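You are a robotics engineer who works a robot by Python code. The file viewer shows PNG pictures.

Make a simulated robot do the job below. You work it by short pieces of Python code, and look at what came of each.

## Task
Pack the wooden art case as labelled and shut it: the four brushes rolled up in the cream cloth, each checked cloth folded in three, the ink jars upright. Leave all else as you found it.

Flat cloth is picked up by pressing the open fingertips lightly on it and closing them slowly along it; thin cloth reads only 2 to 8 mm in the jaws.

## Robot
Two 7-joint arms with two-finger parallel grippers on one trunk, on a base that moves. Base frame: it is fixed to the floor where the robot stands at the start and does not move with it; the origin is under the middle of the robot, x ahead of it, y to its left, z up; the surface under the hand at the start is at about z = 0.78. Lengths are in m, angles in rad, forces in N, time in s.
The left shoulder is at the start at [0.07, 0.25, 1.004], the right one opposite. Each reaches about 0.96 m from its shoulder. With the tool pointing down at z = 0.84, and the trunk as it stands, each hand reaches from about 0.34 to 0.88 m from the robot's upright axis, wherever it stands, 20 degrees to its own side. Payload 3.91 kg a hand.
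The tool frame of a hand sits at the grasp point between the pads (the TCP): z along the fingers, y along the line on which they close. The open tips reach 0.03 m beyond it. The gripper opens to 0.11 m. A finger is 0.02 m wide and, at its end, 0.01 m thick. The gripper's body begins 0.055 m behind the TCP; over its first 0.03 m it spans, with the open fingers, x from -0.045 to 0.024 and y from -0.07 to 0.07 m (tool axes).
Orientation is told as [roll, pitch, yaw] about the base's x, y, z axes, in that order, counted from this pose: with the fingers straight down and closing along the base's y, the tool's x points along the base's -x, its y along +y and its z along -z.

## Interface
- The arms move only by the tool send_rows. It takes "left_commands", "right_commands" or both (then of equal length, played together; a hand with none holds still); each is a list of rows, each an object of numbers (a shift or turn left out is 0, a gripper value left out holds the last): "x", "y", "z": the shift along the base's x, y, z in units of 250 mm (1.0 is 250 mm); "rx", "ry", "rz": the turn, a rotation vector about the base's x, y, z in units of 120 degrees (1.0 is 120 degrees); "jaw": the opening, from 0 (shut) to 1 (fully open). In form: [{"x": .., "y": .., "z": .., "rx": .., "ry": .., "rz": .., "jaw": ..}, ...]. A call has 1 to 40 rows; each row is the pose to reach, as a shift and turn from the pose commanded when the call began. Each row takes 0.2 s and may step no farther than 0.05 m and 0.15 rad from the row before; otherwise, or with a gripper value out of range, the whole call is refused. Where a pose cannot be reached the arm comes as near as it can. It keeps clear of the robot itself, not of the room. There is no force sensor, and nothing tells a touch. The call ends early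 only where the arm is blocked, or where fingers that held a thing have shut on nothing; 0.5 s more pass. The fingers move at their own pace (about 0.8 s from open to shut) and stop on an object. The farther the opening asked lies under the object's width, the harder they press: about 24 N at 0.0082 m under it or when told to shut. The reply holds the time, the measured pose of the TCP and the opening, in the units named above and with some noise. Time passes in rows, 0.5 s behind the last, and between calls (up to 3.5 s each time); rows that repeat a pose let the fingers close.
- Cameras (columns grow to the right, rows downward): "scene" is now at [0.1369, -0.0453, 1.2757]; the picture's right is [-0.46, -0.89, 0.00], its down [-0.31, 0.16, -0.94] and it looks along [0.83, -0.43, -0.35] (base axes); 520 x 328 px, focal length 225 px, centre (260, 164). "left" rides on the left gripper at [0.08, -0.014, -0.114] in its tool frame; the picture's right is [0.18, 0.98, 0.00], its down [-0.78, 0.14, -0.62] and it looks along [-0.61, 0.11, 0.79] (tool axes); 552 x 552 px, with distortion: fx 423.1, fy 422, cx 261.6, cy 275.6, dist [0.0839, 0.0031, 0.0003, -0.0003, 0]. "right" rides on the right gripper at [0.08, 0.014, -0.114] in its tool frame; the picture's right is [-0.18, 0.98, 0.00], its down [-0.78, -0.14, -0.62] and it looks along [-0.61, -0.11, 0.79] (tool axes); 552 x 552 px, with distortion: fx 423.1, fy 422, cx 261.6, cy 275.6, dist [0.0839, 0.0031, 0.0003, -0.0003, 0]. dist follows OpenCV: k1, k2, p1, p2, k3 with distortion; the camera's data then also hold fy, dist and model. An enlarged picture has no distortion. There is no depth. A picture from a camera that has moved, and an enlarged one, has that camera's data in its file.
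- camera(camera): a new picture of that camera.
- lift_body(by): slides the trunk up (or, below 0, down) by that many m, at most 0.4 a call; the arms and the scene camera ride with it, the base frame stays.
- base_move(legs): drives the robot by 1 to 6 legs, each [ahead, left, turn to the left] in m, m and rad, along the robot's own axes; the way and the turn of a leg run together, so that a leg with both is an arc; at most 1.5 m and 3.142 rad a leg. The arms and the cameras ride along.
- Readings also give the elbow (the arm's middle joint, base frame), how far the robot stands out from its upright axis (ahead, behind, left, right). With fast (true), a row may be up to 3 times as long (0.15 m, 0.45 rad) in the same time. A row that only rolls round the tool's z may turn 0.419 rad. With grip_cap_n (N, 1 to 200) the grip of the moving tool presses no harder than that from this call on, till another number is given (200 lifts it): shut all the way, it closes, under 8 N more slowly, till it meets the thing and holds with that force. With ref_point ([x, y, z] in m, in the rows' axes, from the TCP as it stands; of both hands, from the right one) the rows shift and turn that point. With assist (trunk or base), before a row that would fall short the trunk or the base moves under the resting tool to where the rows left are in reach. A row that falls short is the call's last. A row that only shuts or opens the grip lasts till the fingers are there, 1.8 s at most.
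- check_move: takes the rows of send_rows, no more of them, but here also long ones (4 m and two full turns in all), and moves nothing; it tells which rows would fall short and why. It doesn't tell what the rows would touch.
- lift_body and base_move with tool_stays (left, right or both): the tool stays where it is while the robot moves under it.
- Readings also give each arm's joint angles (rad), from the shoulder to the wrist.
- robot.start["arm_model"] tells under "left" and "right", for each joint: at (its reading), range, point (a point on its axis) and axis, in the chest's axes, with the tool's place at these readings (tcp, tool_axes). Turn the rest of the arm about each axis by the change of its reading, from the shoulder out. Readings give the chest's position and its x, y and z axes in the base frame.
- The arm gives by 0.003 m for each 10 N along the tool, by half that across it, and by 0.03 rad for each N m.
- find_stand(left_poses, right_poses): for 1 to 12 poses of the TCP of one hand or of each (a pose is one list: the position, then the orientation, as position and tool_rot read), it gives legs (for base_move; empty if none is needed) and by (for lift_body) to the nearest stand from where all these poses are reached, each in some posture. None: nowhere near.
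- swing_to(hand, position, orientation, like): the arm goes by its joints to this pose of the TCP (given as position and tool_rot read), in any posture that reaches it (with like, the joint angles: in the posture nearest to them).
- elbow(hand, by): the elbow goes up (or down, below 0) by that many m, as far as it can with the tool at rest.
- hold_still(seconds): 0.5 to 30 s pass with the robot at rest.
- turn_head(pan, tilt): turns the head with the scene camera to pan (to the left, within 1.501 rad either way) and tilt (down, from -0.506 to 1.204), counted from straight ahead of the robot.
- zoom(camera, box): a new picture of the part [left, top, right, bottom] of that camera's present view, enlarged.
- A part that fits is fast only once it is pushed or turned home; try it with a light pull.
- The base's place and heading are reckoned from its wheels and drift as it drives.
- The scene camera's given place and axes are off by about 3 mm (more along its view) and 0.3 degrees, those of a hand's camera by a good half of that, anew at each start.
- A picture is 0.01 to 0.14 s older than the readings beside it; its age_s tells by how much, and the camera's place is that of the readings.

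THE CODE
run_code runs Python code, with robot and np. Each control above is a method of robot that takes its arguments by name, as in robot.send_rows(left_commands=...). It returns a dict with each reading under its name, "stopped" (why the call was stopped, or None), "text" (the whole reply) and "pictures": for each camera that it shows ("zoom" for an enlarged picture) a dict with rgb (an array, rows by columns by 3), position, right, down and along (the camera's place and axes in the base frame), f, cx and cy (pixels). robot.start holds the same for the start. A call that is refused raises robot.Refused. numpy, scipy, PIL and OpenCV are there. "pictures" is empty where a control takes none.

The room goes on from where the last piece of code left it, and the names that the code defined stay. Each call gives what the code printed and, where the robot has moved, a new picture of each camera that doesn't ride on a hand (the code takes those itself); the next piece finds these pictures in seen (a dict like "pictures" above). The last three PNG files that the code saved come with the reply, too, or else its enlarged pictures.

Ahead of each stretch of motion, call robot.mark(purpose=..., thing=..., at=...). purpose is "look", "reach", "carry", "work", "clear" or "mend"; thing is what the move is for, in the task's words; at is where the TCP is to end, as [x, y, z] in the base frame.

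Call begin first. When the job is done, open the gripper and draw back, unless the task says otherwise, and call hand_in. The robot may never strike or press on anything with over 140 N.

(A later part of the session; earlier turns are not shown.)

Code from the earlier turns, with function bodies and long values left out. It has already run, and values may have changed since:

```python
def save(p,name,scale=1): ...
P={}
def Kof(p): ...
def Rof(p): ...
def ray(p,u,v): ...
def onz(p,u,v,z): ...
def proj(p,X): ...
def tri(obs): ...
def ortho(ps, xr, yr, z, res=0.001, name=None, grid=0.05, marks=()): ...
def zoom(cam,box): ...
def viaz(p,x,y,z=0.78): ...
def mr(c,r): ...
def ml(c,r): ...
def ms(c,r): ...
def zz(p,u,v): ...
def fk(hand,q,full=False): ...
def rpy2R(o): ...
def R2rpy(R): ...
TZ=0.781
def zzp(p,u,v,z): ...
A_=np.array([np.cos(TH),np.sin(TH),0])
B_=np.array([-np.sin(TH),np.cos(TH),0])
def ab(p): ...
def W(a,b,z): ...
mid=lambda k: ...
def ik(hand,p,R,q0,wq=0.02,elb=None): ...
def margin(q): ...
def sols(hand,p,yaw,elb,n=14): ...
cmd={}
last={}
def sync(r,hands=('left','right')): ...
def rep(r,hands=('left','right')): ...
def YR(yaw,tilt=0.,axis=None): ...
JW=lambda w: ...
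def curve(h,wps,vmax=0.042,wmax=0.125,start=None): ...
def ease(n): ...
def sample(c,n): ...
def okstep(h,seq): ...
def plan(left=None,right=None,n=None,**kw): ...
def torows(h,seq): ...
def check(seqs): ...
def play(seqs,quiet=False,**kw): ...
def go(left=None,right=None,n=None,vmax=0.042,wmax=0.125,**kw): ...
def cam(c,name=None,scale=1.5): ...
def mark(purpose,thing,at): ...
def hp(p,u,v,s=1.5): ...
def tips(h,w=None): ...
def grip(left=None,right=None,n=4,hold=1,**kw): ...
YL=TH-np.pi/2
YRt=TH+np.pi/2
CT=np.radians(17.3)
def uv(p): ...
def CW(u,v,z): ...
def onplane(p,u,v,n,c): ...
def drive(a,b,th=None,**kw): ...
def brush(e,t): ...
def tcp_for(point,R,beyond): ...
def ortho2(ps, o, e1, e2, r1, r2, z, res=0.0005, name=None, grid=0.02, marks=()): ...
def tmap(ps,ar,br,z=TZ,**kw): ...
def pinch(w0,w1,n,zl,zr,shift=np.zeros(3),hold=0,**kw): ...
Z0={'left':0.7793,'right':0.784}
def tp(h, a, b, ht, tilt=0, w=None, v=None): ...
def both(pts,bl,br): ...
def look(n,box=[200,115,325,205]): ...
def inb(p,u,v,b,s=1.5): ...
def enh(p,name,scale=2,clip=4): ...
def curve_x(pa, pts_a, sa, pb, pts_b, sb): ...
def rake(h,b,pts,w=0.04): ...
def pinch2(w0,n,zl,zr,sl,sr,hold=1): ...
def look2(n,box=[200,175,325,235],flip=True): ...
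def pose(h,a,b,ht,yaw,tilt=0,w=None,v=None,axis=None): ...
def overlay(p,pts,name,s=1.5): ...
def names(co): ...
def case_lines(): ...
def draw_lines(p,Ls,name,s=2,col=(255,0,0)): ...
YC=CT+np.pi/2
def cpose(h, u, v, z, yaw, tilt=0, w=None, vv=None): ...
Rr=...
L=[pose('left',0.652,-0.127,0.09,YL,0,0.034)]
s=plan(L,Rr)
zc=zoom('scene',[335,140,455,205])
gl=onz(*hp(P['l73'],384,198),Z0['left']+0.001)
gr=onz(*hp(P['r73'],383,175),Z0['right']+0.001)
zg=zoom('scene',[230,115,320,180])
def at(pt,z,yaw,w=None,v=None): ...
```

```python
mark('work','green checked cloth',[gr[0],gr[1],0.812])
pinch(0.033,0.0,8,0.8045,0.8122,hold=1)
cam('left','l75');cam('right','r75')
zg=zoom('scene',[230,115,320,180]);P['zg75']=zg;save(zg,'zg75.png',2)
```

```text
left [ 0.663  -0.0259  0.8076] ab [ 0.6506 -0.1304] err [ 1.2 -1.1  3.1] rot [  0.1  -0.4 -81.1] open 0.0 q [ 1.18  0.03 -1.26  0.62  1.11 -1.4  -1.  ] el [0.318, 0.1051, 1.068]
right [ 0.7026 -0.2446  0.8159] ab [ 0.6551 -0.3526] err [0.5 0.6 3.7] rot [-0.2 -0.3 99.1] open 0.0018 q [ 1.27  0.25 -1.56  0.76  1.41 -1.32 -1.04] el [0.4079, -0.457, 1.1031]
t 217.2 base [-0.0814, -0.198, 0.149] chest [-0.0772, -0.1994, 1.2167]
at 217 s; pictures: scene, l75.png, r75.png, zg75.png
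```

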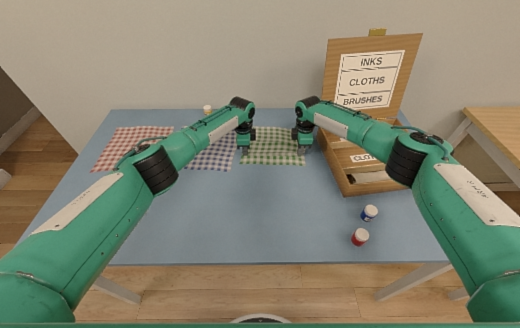

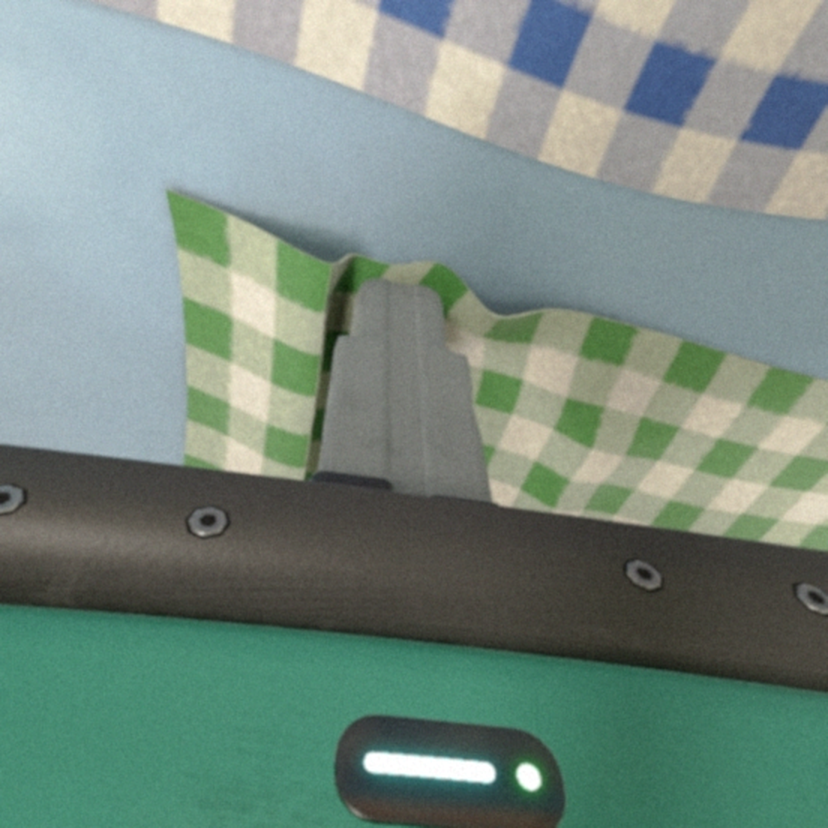

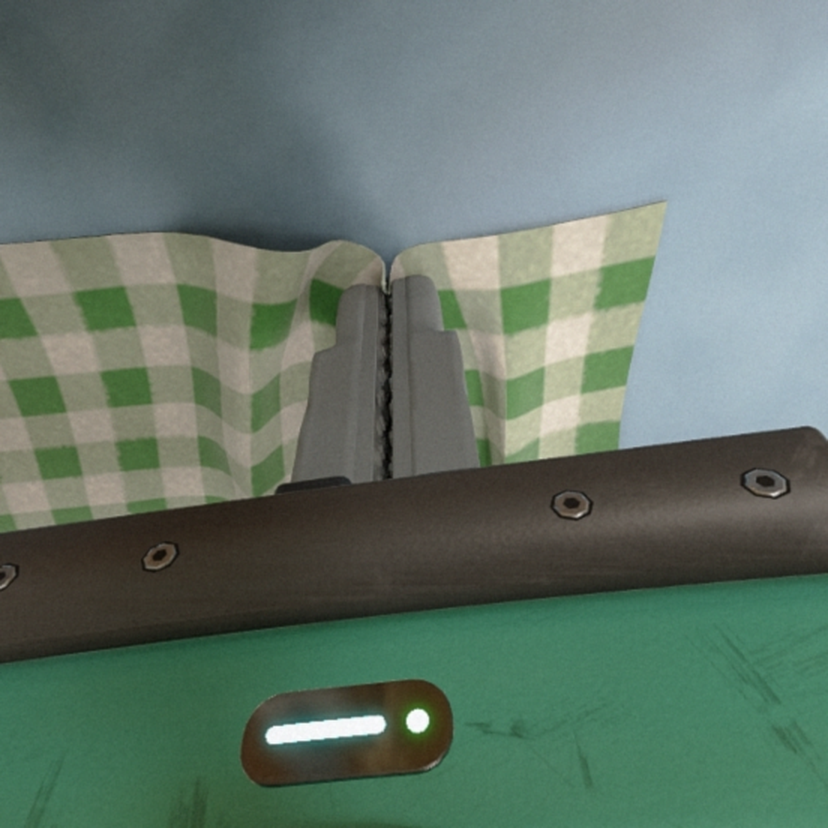

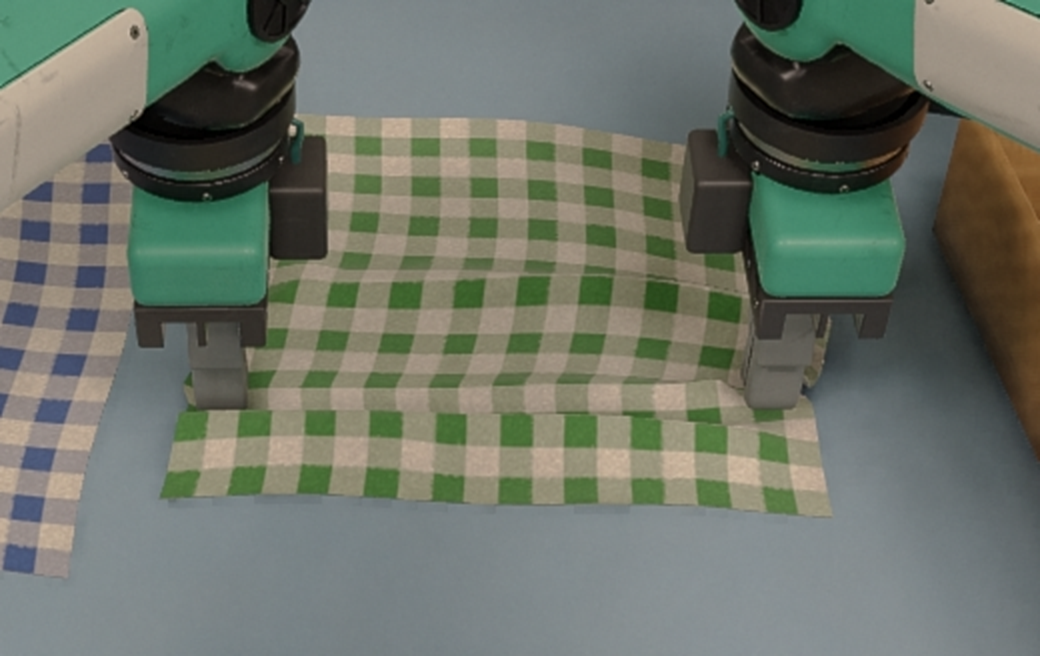

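```python
z1=zoom('left',[160,130,380,350]);save(z1,'zl75.png',1.6)
z2=zoom('right',[150,120,370,340]);save(z2,'zr75.png',1.6)
z3=zoom('scene',[236,140,266,170]);save(z3,'zs75.png',2)
```

```text
at 217 s; pictures: zl75.png, zr75.png, zs75.png
```

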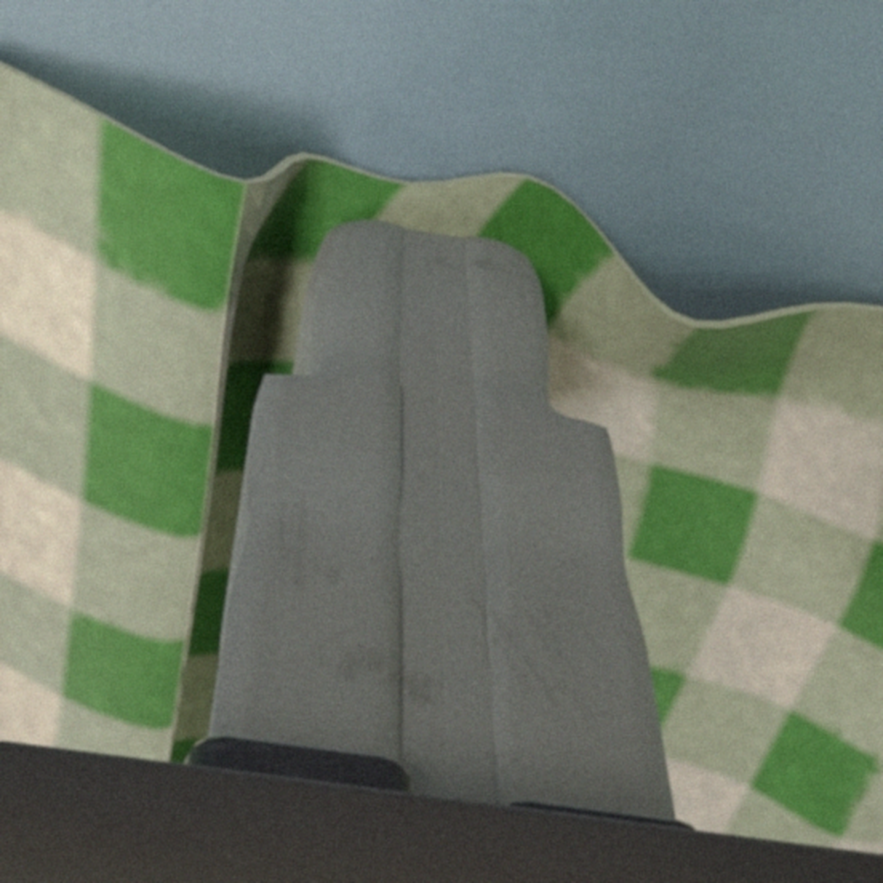

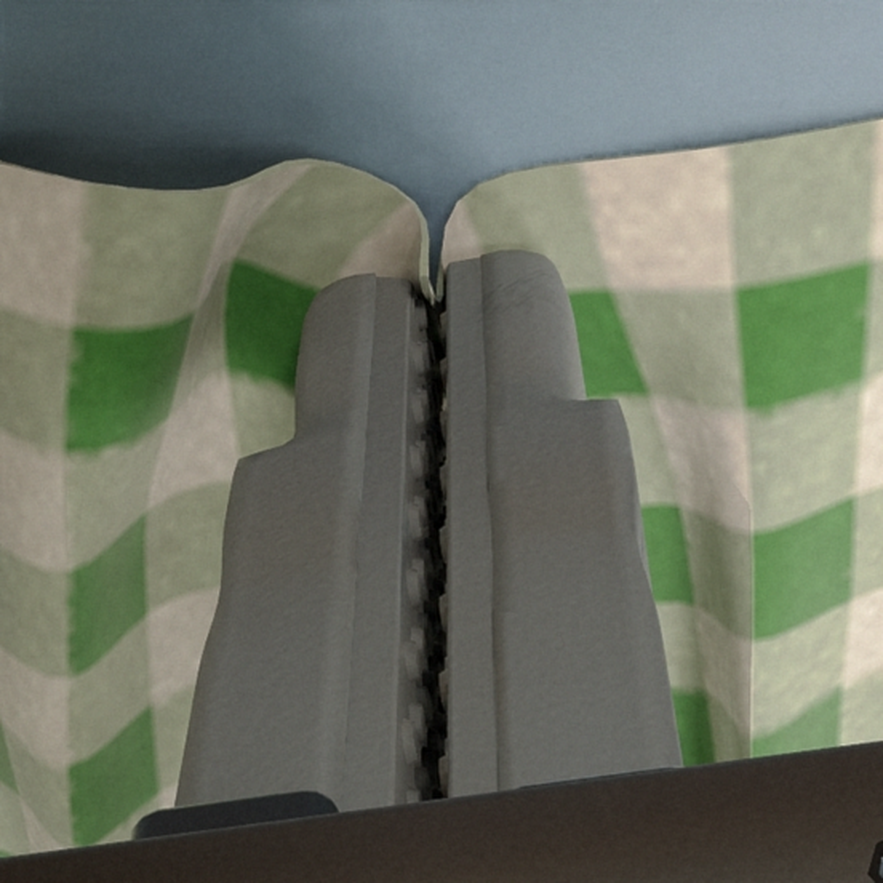

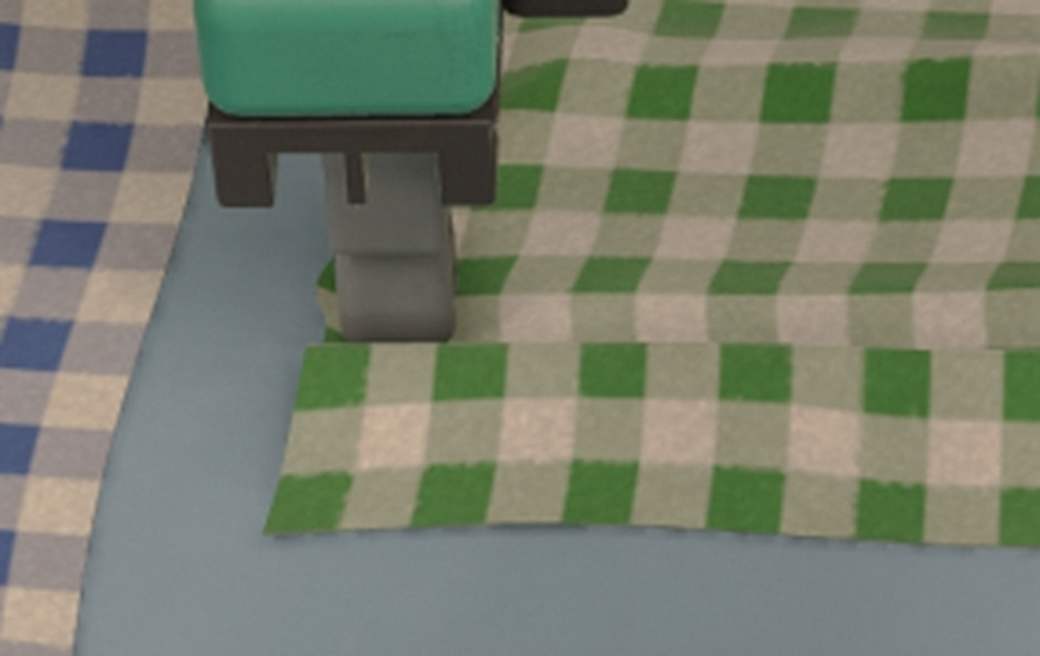

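```python
gl2=gl+A_*0.0095-B_*0.001
RL=YR(YL,np.radians(0.9),B_)
def atR(pt,z,R,w=None,v=None):
    p=np.array([pt[0],pt[1],z-0.03])-0.03*R[:,2]
    return (p,R,w) if v is None else (p,R,w,v)
mark('mend','green checked cloth',[gl2[0],gl2[1],0.807])
go(left=[atR(gl,0.819,RL,0.004,0.01),atR(gl2,0.823,RL,0.031,0.01),atR(gl2,0.805,RL,0.031,0.008)])
z1=zoom('left',[160,130,380,350]);save(z1,'zl76.png',1.6)
z3=zoom('scene',[236,140,266,170]);save(z3,'zs76.png',2)
```

```text
left [ 0.6732 -0.0244  0.8074] ab [ 0.6609 -0.1306] err [ 1.4 -0.1  2.4] rot [ -0.8  -0.3 -81.1] open 0.0306 q [ 1.21 -0.04 -1.28  0.47  1.15 -1.38 -1.07] el [0.325, 0.081, 1.081]
t 218.9 base [-0.0814, -0.198, 0.149] chest [-0.0769, -0.1992, 1.2172]
at 219 s; pictures: scene, zl76.png, zs76.png
```

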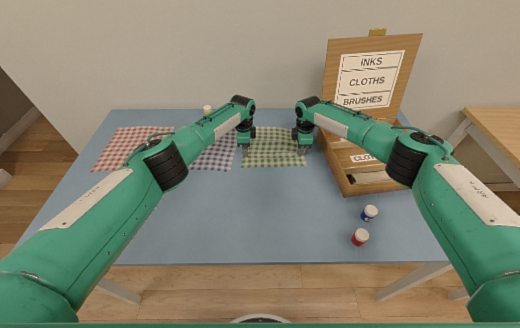

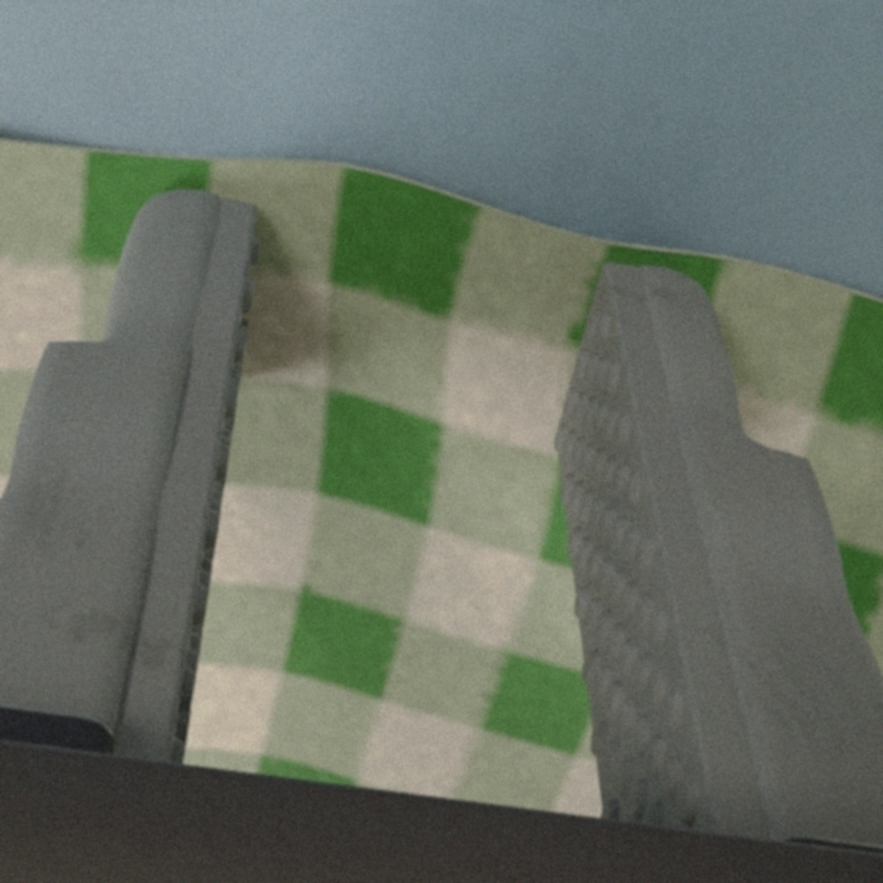

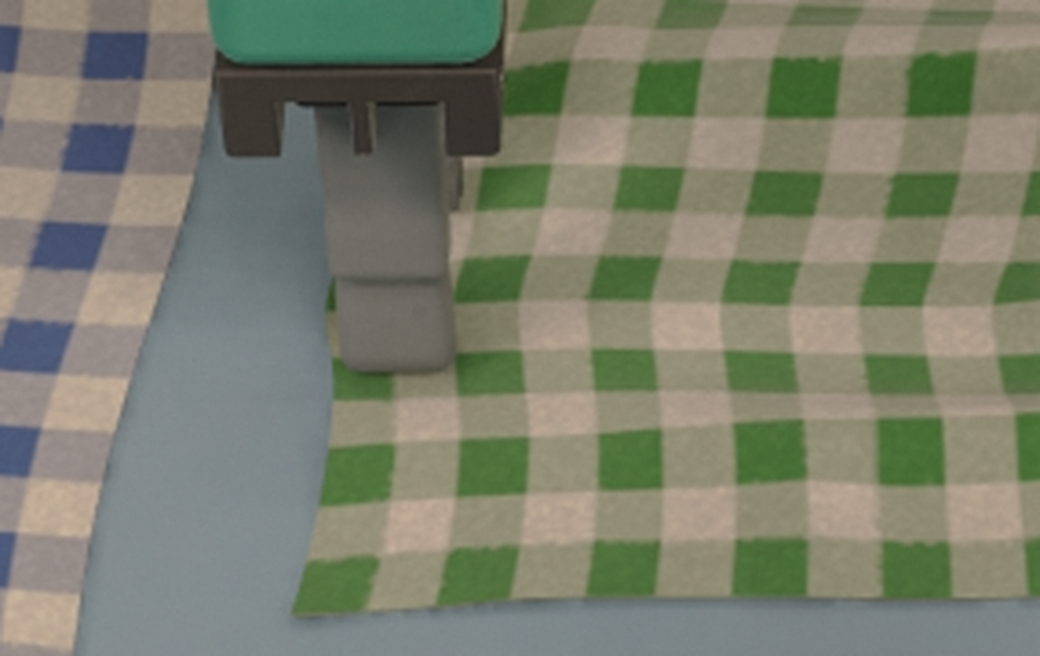

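```python
pinch(0.031,0.0,8,0.8052,None,hold=1)
z1=zoom('left',[160,130,380,350]);save(z1,'zl77.png',1.6)
zg=zoom('scene',[230,115,320,180]);P['zg77']=zg;save(zg,'zg77.png',2)
```

```text
left [ 0.6737 -0.0251  0.8075] ab [ 0.6613 -0.1313] err [ 1.9 -0.8  2.3] rot [ -0.7   0.  -80.9] open 0.0 q [ 1.21 -0.04 -1.29  0.47  1.15 -1.38 -1.07] el [0.325, 0.0801, 1.081]
t 222.3 base [-0.0814, -0.198, 0.149] chest [-0.0767, -0.1994, 1.2171]
at 222 s; pictures: scene, zl77.png, zg77.png
```

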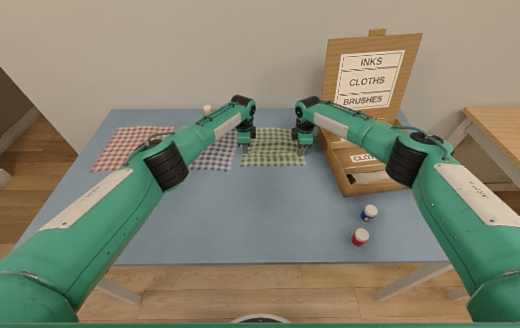

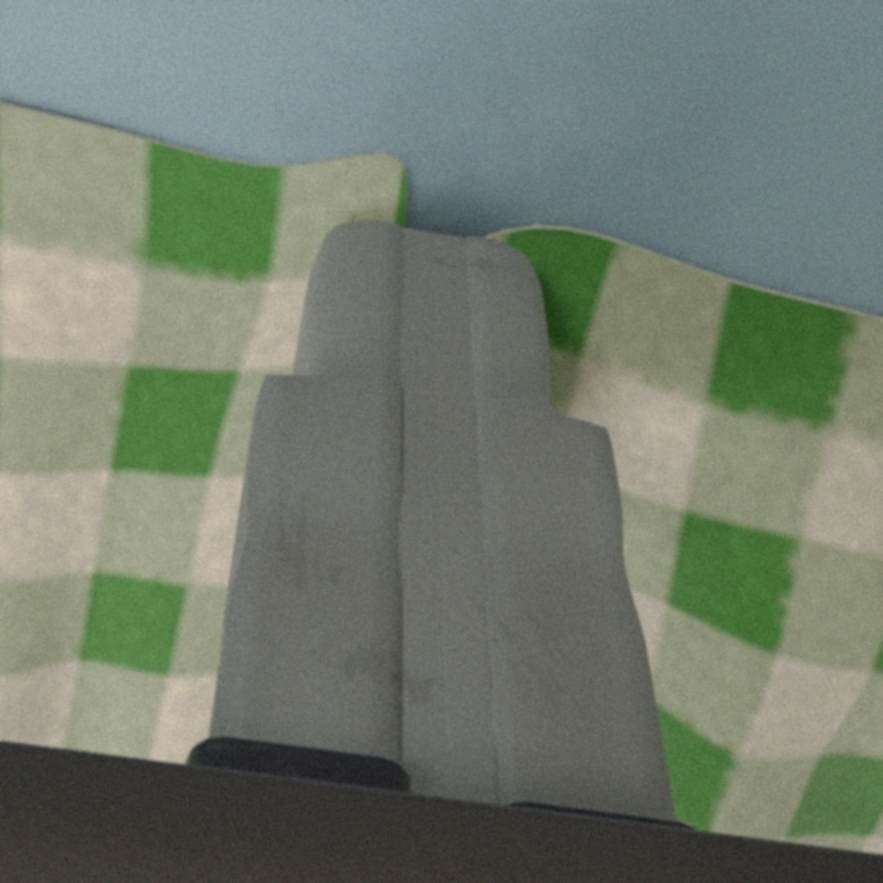

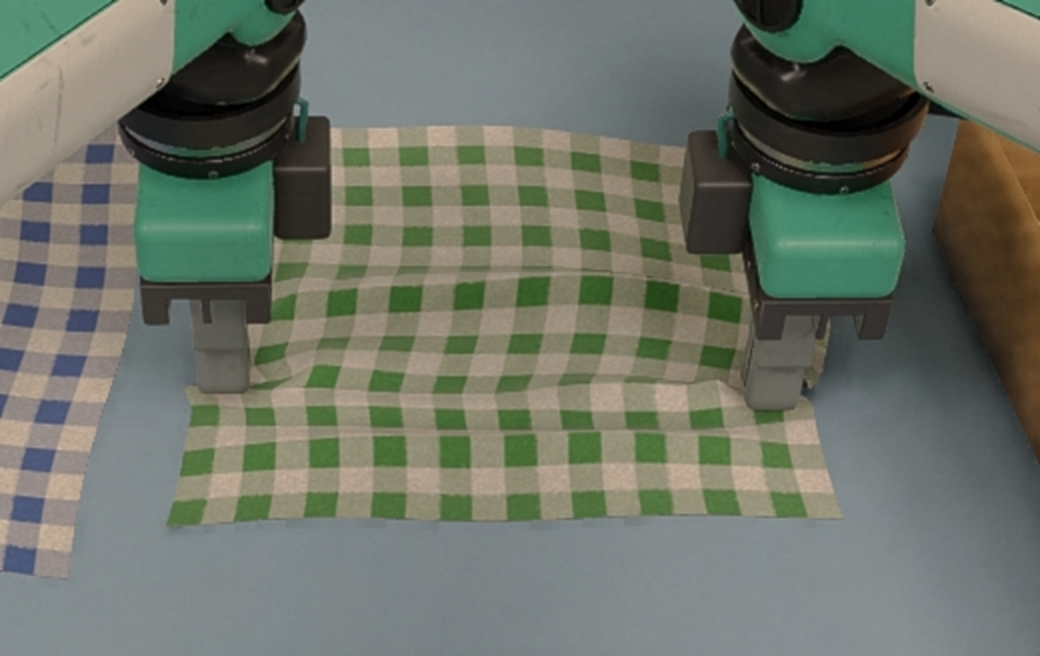

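```python
gmid=(gl2+gr)/2
pl=W(0.654,ab(gl2)[1],0);pr=W(0.652,ab(gr)[1]+0.003,0)
mark('carry','green checked cloth',CW(0.12,0.28,0.98))
go(left=[atR(pl,0.8075+0.04,YR(YL),0,0.013)],right=[atR(pr,0.8159+0.04,YR(YRt),0,0.013)])
cam('left','l78');cam('right','r78')
zg=zoom('scene',[230,115,320,180]);P['zg78']=zg;save(zg,'zg78.png',2)
```

```text
left [ 0.6666 -0.0249  0.8485] ab [ 0.6543 -0.13  ] err [0.2 0.2 1. ] rot [  0.1  -0.4 -80.9] open 0.0 q [ 1.22  0.06 -1.27  0.7   1.14 -1.47 -0.96] el [0.322, 0.1209, 1.086]
right [ 0.6993 -0.2431  0.8571] ab [ 0.6521 -0.3506] err [ 0.1 -0.4  1.2] rot [ 0.  -0.1 99. ] open 0.0016 q [ 1.32  0.29 -1.54  0.87  1.41 -1.38 -0.99] el [0.4119, -0.4741, 1.1218]
t 224.4 base [-0.0814, -0.198, 0.149] chest [-0.0753, -0.1997, 1.217]
at 224 s; pictures: scene, l78.png, r78.png, zg78.png
```

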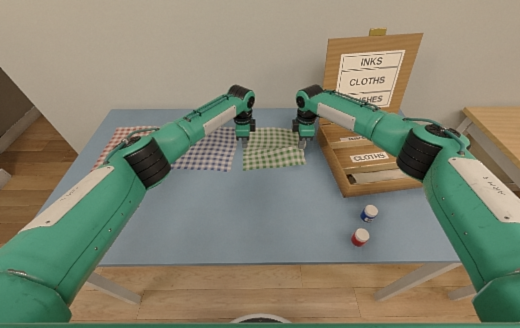

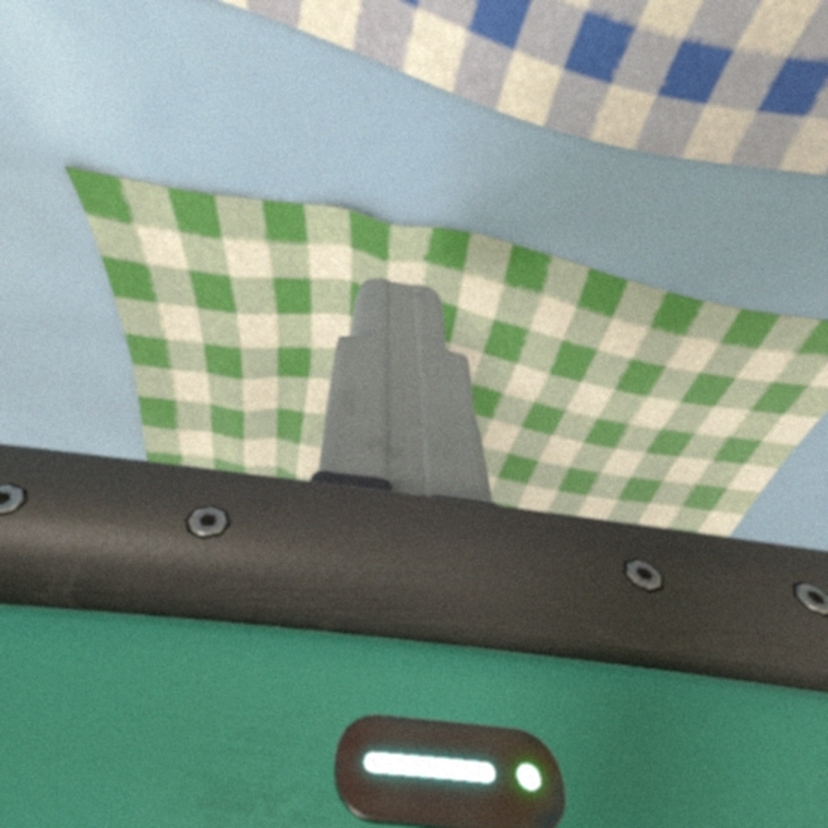

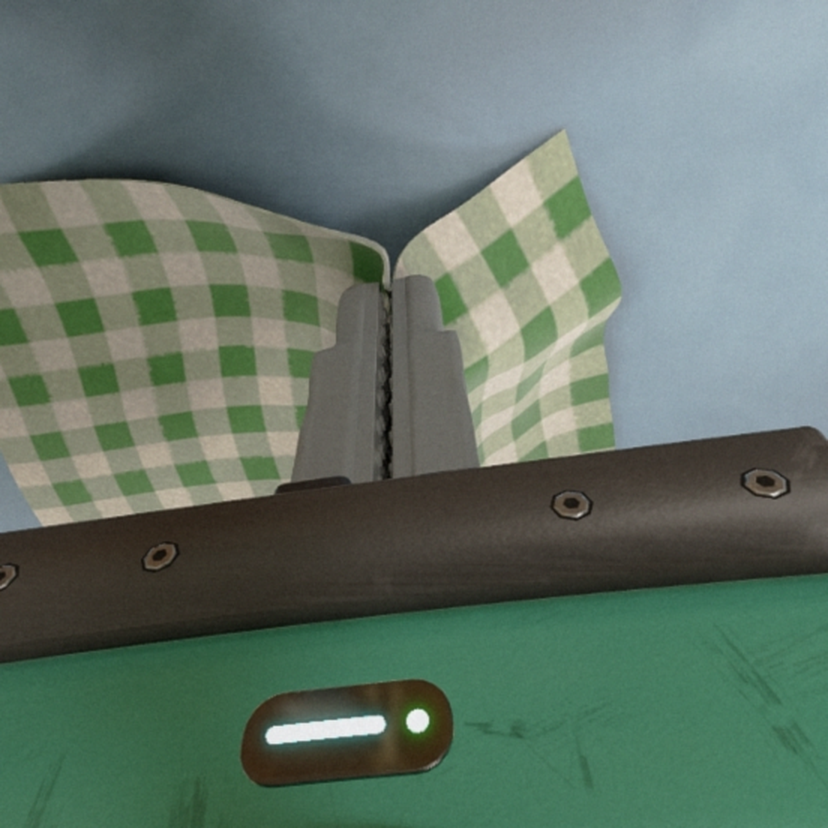

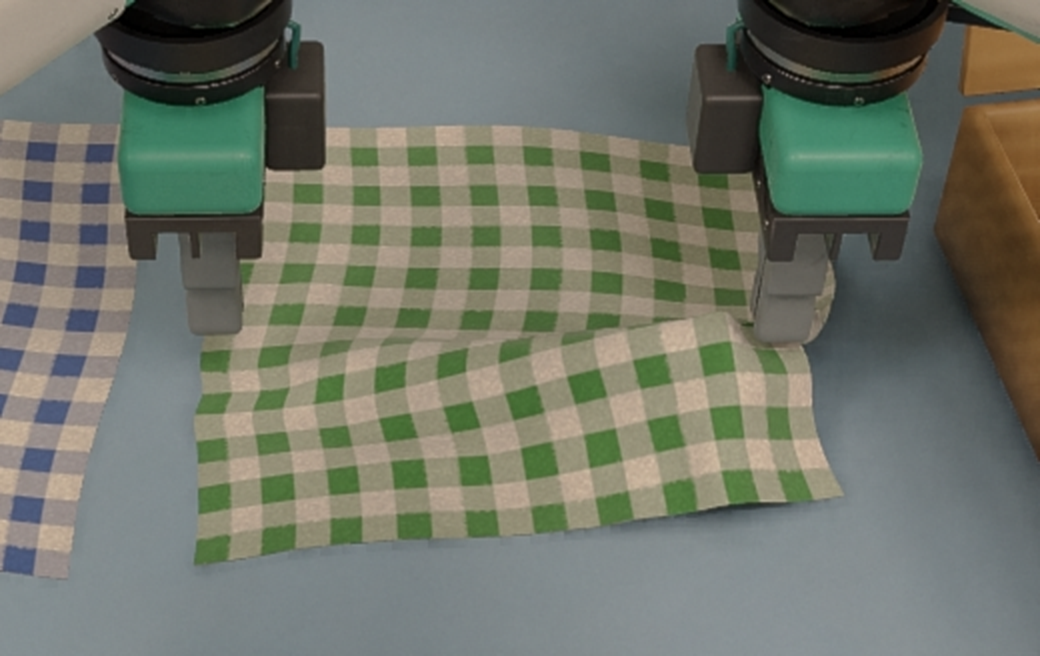

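```python
p=P['l78']
for nm,(u,v) in dict(c5=(284,220),c7=(369,236),c9=(447,245),c5r3=(291,292),c9r2=(440,275),edge7=(370,215)).items():
    print(nm,ab(onz(*hp(p,u,v),0.7785)))
z1=zoom('left',[160,110,380,330]);save(z1,'zl78.png',1.6)
```

```text
c5 [ 0.6209 -0.1262]
c7 [ 0.6462 -0.1264]
c9 [ 0.6697 -0.1251]
c5r3 [ 0.6247 -0.1491]
c9r2 [ 0.6699 -0.135 ]
edge7 [ 0.6455 -0.1201]
at 224 s; pictures: zl78.png
```

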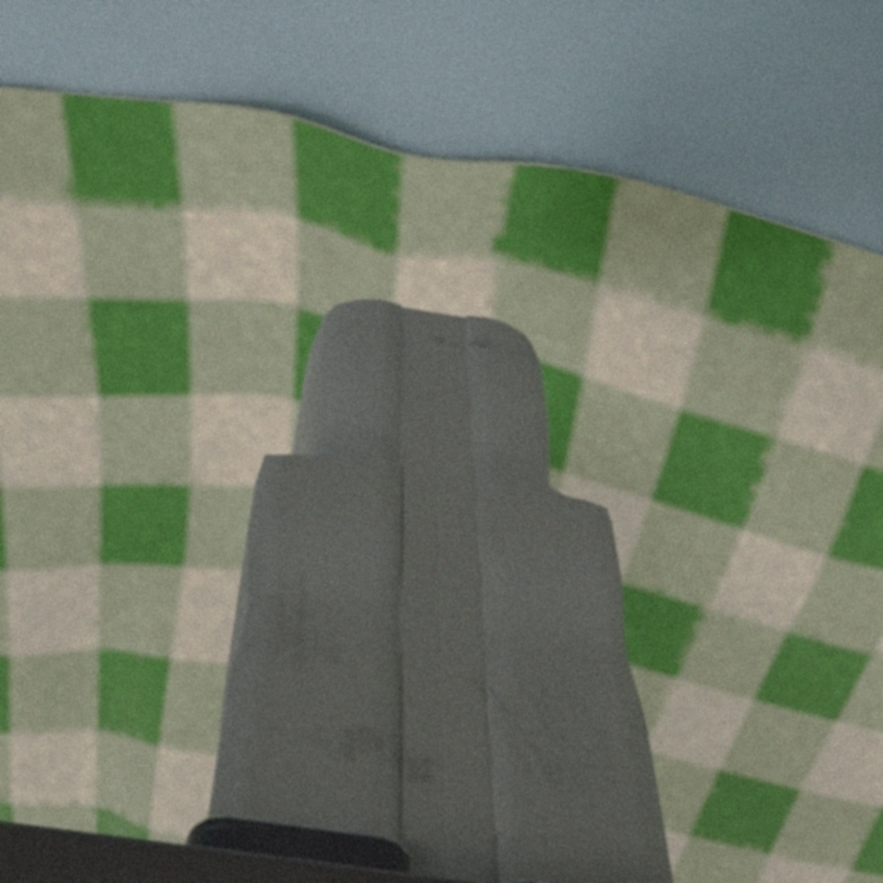

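```python
gl3=W(0.6485,-0.1445,0)
RL=YR(YL,np.radians(0.5),B_)
mark('mend','green checked cloth',[gl3[0],gl3[1],0.807])
s=plan(left=[atR(gl3,0.825,RL,0.044,0.012),atR(gl3,0.8047,RL,0.044,0.008)])
s['left']+=[s['left'][-1]]
play(s)
z1=zoom('left',[140,120,400,380]);save(z1,'zl79.png',1.6)
pinch(0.044,0.008,9,0.8047,None,hold=0)
z1=zoom('left',[140,120,400,380]);save(z1,'zl80.png',1.6)
zg=zoom('scene',[230,115,320,180]);P['zg80']=zg;save(zg,'zg80.png',2)
```

```text
left [ 0.6643 -0.0401  0.8074] ab [ 0.6496 -0.1447] err [ 0.8 -0.   2.7] rot [ -0.5  -0.3 -80.8] open 0.0437 q [ 1.18 -0.01 -1.27  0.57  1.12 -1.4  -1.  ] el [0.321, 0.0899, 1.0719]
t 225.9 base [-0.0814, -0.198, 0.149] chest [-0.0765, -0.1997, 1.2171]
left [ 0.6647 -0.0409  0.8074] ab [ 0.6499 -0.1455] err [ 1.2 -0.8  2.7] rot [ -0.5  -0.1 -81. ] open 0.0108 q [ 1.18 -0.02 -1.27  0.57  1.11 -1.4  -1.  ] el [0.321, 0.0891, 1.072]
t 229.2 base [-0.0814, -0.198, 0.149] chest [-0.0763, -0.1998, 1.217]
at 229 s; pictures: scene, zl79.png, zl80.png, zg80.png
```

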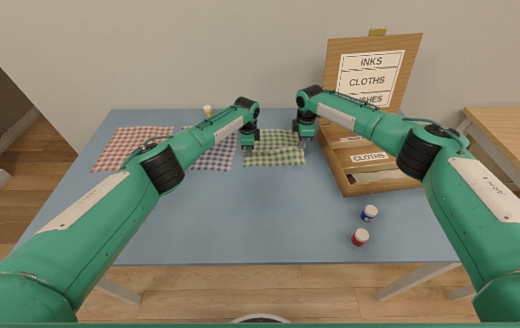

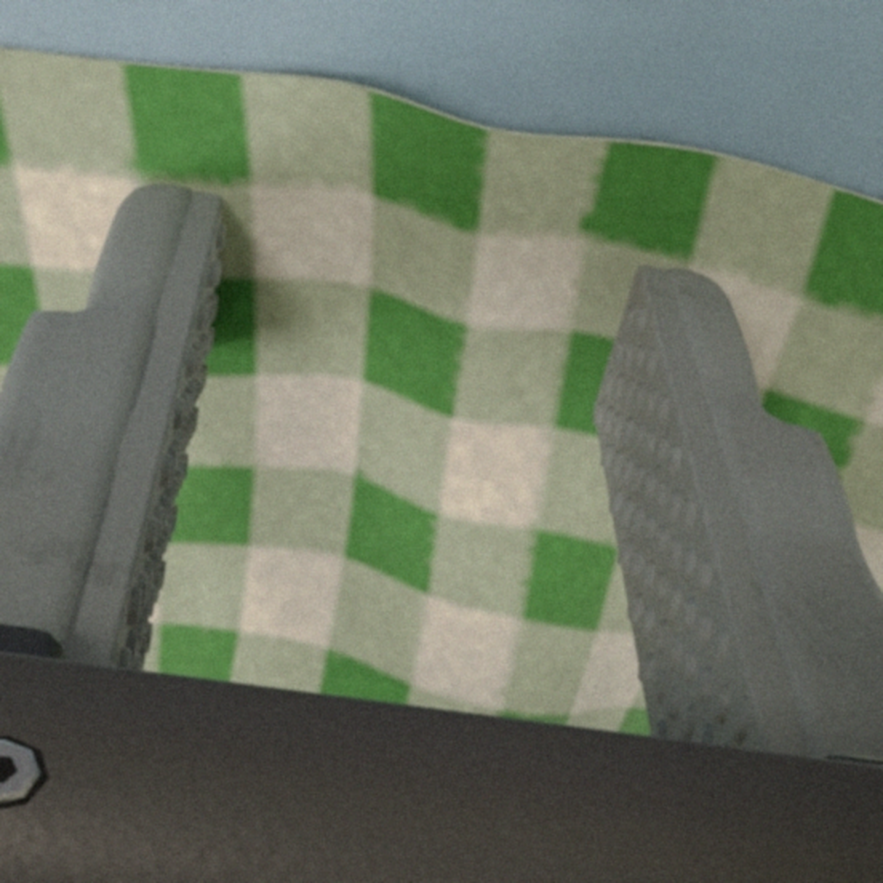

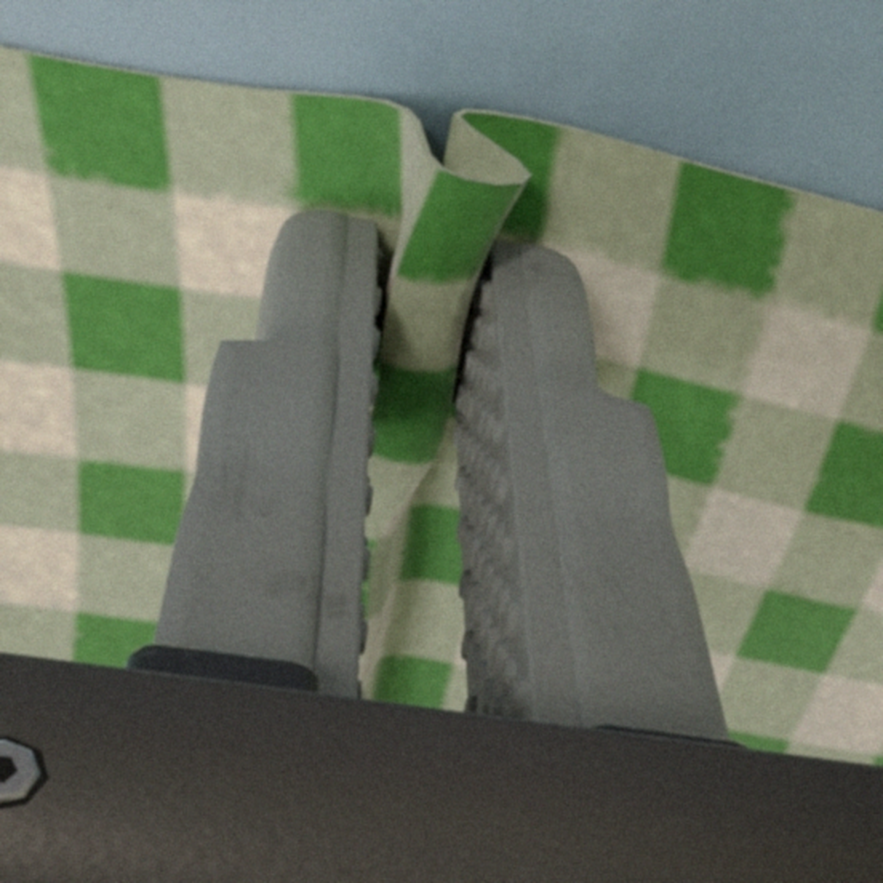

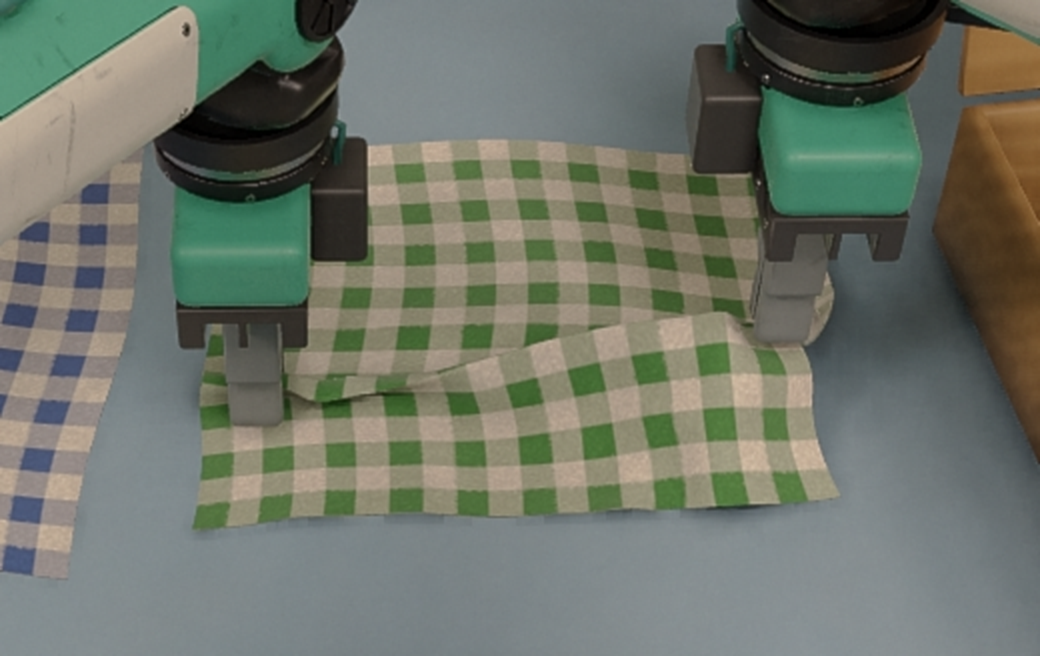

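```python
p_,R_,_=cmd['left'];play({'left':[(p_,R_,JW(w)) for w in (0.0048,0.0015)]})
z1=zoom('left',[140,120,400,380]);save(z1,'zl81.png',1.6)
```

```text
left [ 0.6648 -0.0407  0.8074] ab [ 0.65   -0.1453] err [ 1.3 -0.6  2.7] rot [ -0.5  -0.1 -81. ] open 0.0094 q [ 1.18 -0.02 -1.27  0.56  1.11 -1.4  -1.  ] el [0.3209, 0.088, 1.072]
t 230.1 base [-0.0814, -0.198, 0.149] chest [-0.0764, -0.1997, 1.217]
at 230 s; pictures: scene, zl81.png
```

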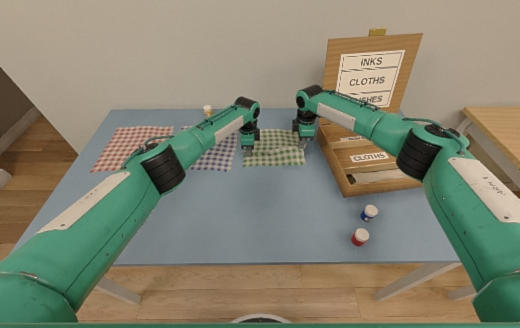

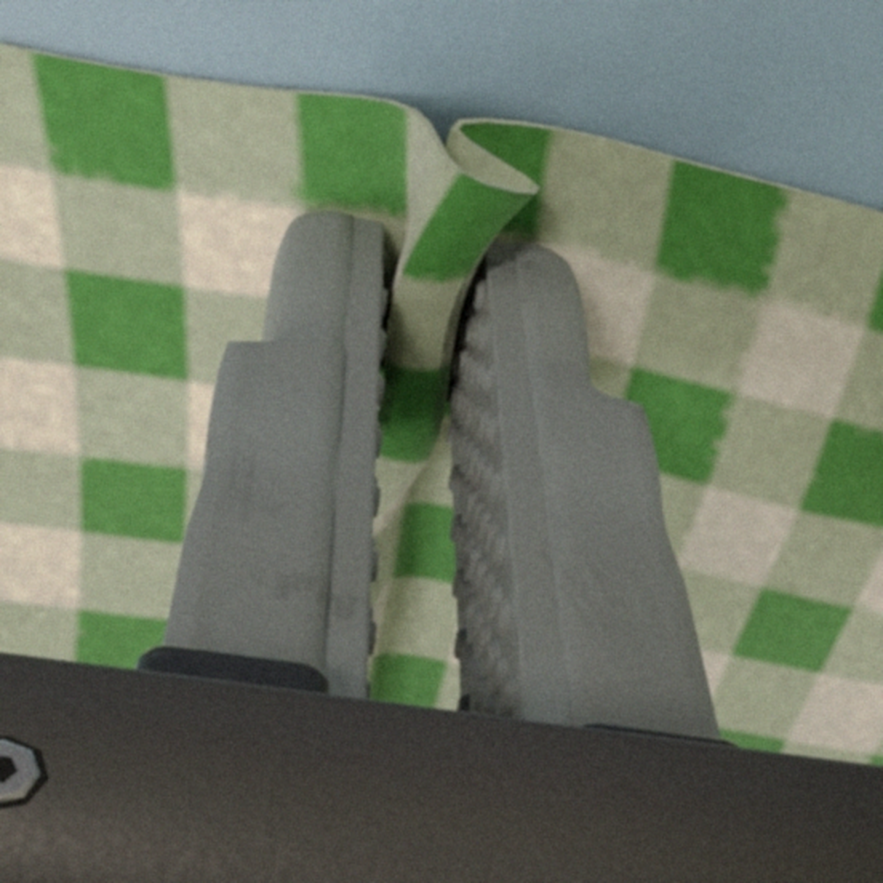

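```python
print(ab(np.array(last['robot x, y, heading'])))
D=0.215
def pairC(u,z,tilt=0,vv=None,dl=0.,dr=0.,du=(0,0),shift=np.zeros(3),vc=0.1715,wl=None,wr=None):
    l=cpose('left',u+du[0],vc-D/2,z+dl,CT-np.pi/2,tilt,wl,vv);r=cpose('right',u+du[1],vc+D/2,z+dr,CT+np.pi/2,tilt,wr,vv)
    return (l[0]+shift,)+l[1:],(r[0]+shift,)+r[1:]
Z0['left']=0.7775;Z0['right']=0.7855
bnow=ab(np.array(last['robot x, y, heading']))
dlt=(0.0-bnow[0])*A_+(-0.45-bnow[1])*B_
e=pairC(0.118,1.035,shift=-dlt)
L=[pose('left',0.651,-0.141,0.045,YL,0,None,0.015),pose('left',0.65,-0.138,0.11,YL,0,None,0.022),pose('left',0.60,-0.16,0.215,YL+0.04,0,None,0.026),e[0]+(0.026,)]
Rr=[pose('right',0.652,-0.3515,0.055,YRt,0,None,0.005),pose('right',0.651,-0.352,0.113,YRt,0,None,0.02),pose('right',0.609,-0.375,0.217,YRt+0.04,0,None,0.026),e[1]+(0.026,)]
s=plan(L,Rr);check(s)
for l,r in zip(s['left'],s['right']): print(ab(l[0]),round(l[0][2]-0.03-Z0['left'],3),ab(r[0]),round(r[0][2]-0.03-Z0['right'],3),round(np.linalg.norm(l[0]-r[0]+[0,0,0.008]),4))
```

```text
[-0.1117 -0.1826]
19 rows: every row is in reach
[ 0.6492 -0.144 ] 0.002 [ 0.652  -0.3504] 0.041 0.21
[ 0.65   -0.1431] 0.013 [ 0.6521 -0.3508] 0.043 0.2099
[ 0.6507 -0.142 ] 0.028 [ 0.652  -0.3512] 0.049 0.2102
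[ 0.651 -0.141] 0.046 [ 0.652  -0.3515] 0.056 0.2108
[ 0.651  -0.1397] 0.066 [ 0.6518 -0.3517] 0.07 0.212
[ 0.6506 -0.1385] 0.089 [ 0.6515 -0.3518] 0.091 0.2133
[ 0.6498 -0.138 ] 0.113 [ 0.651 -0.352] 0.113 0.214
[ 0.6446 -0.1398] 0.139 [ 0.6476 -0.3537] 0.137 0.2139
[ 0.6341 -0.1442] 0.166 [ 0.6397 -0.3578] 0.163 0.2137
[ 0.6203 -0.1503] 0.192 [ 0.629  -0.3636] 0.188 0.2134
[ 0.6054 -0.1573] 0.211 [ 0.6168 -0.3704] 0.209 0.2133
[ 0.5905 -0.165 ] 0.221 [ 0.6046 -0.3778] 0.22 0.2132
[ 0.5737 -0.1751] 0.23 [ 0.5906 -0.3874] 0.229 0.213
[ 0.5546 -0.1875] 0.238 [ 0.5744 -0.3996] 0.237 0.2131
[ 0.5336 -0.202 ] 0.245 [ 0.556  -0.4142] 0.244 0.2134
[ 0.5106 -0.2184] 0.25 [ 0.5357 -0.4307] 0.249 0.2138
[ 0.4858 -0.2365] 0.253 [ 0.5137 -0.449 ] 0.253 0.2144
[ 0.4675 -0.25  ] 0.254 [ 0.4973 -0.4628] 0.254 0.2148
[ 0.4594 -0.256 ] 0.254 [ 0.4901 -0.4688] 0.254 0.215
at 230 s; pictures: scene
```

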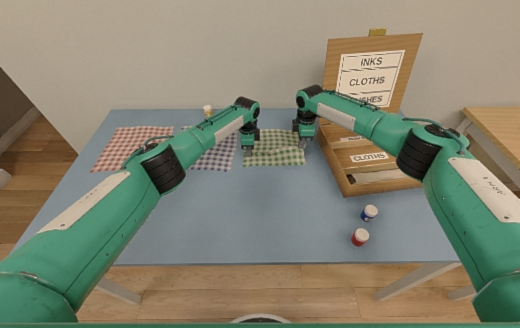

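```python
mark('carry','green checked cloth',CW(0.118,0.279,1.065))
play(s)
cam('left','l82');cam('right','r82')
zg=zoom('scene',[240,90,420,230]);P['zg82']=zg;save(zg,'zg82.png',2)
```

```text
left [ 0.4948 -0.1803  1.0629] ab [ 0.4601 -0.2563] err [ 0.7 -0.2  1.4] rot [ -0.2  -0.4 -72.8] open 0.0094 q [ 1.49  0.14 -1.36  1.5   1.47 -1.76 -0.08] el [0.3369, 0.1529, 1.186]
right [ 0.5574 -0.3859  1.0704] ab [ 0.4894 -0.4692] err [-0.6 -0.5  0.9] rot [-3.000e-01 -1.000e-01  1.071e+02] open 0.0016 q [ 1.56  0.87 -1.44  1.73  1.58 -1.69 -0.86] el [0.339, -0.686, 1.216]
t 234.4 base [-0.0814, -0.198, 0.149] chest [-0.0763, -0.2008, 1.2147]
at 236 s; pictures: scene, l82.png, r82.png, zg82.png
```

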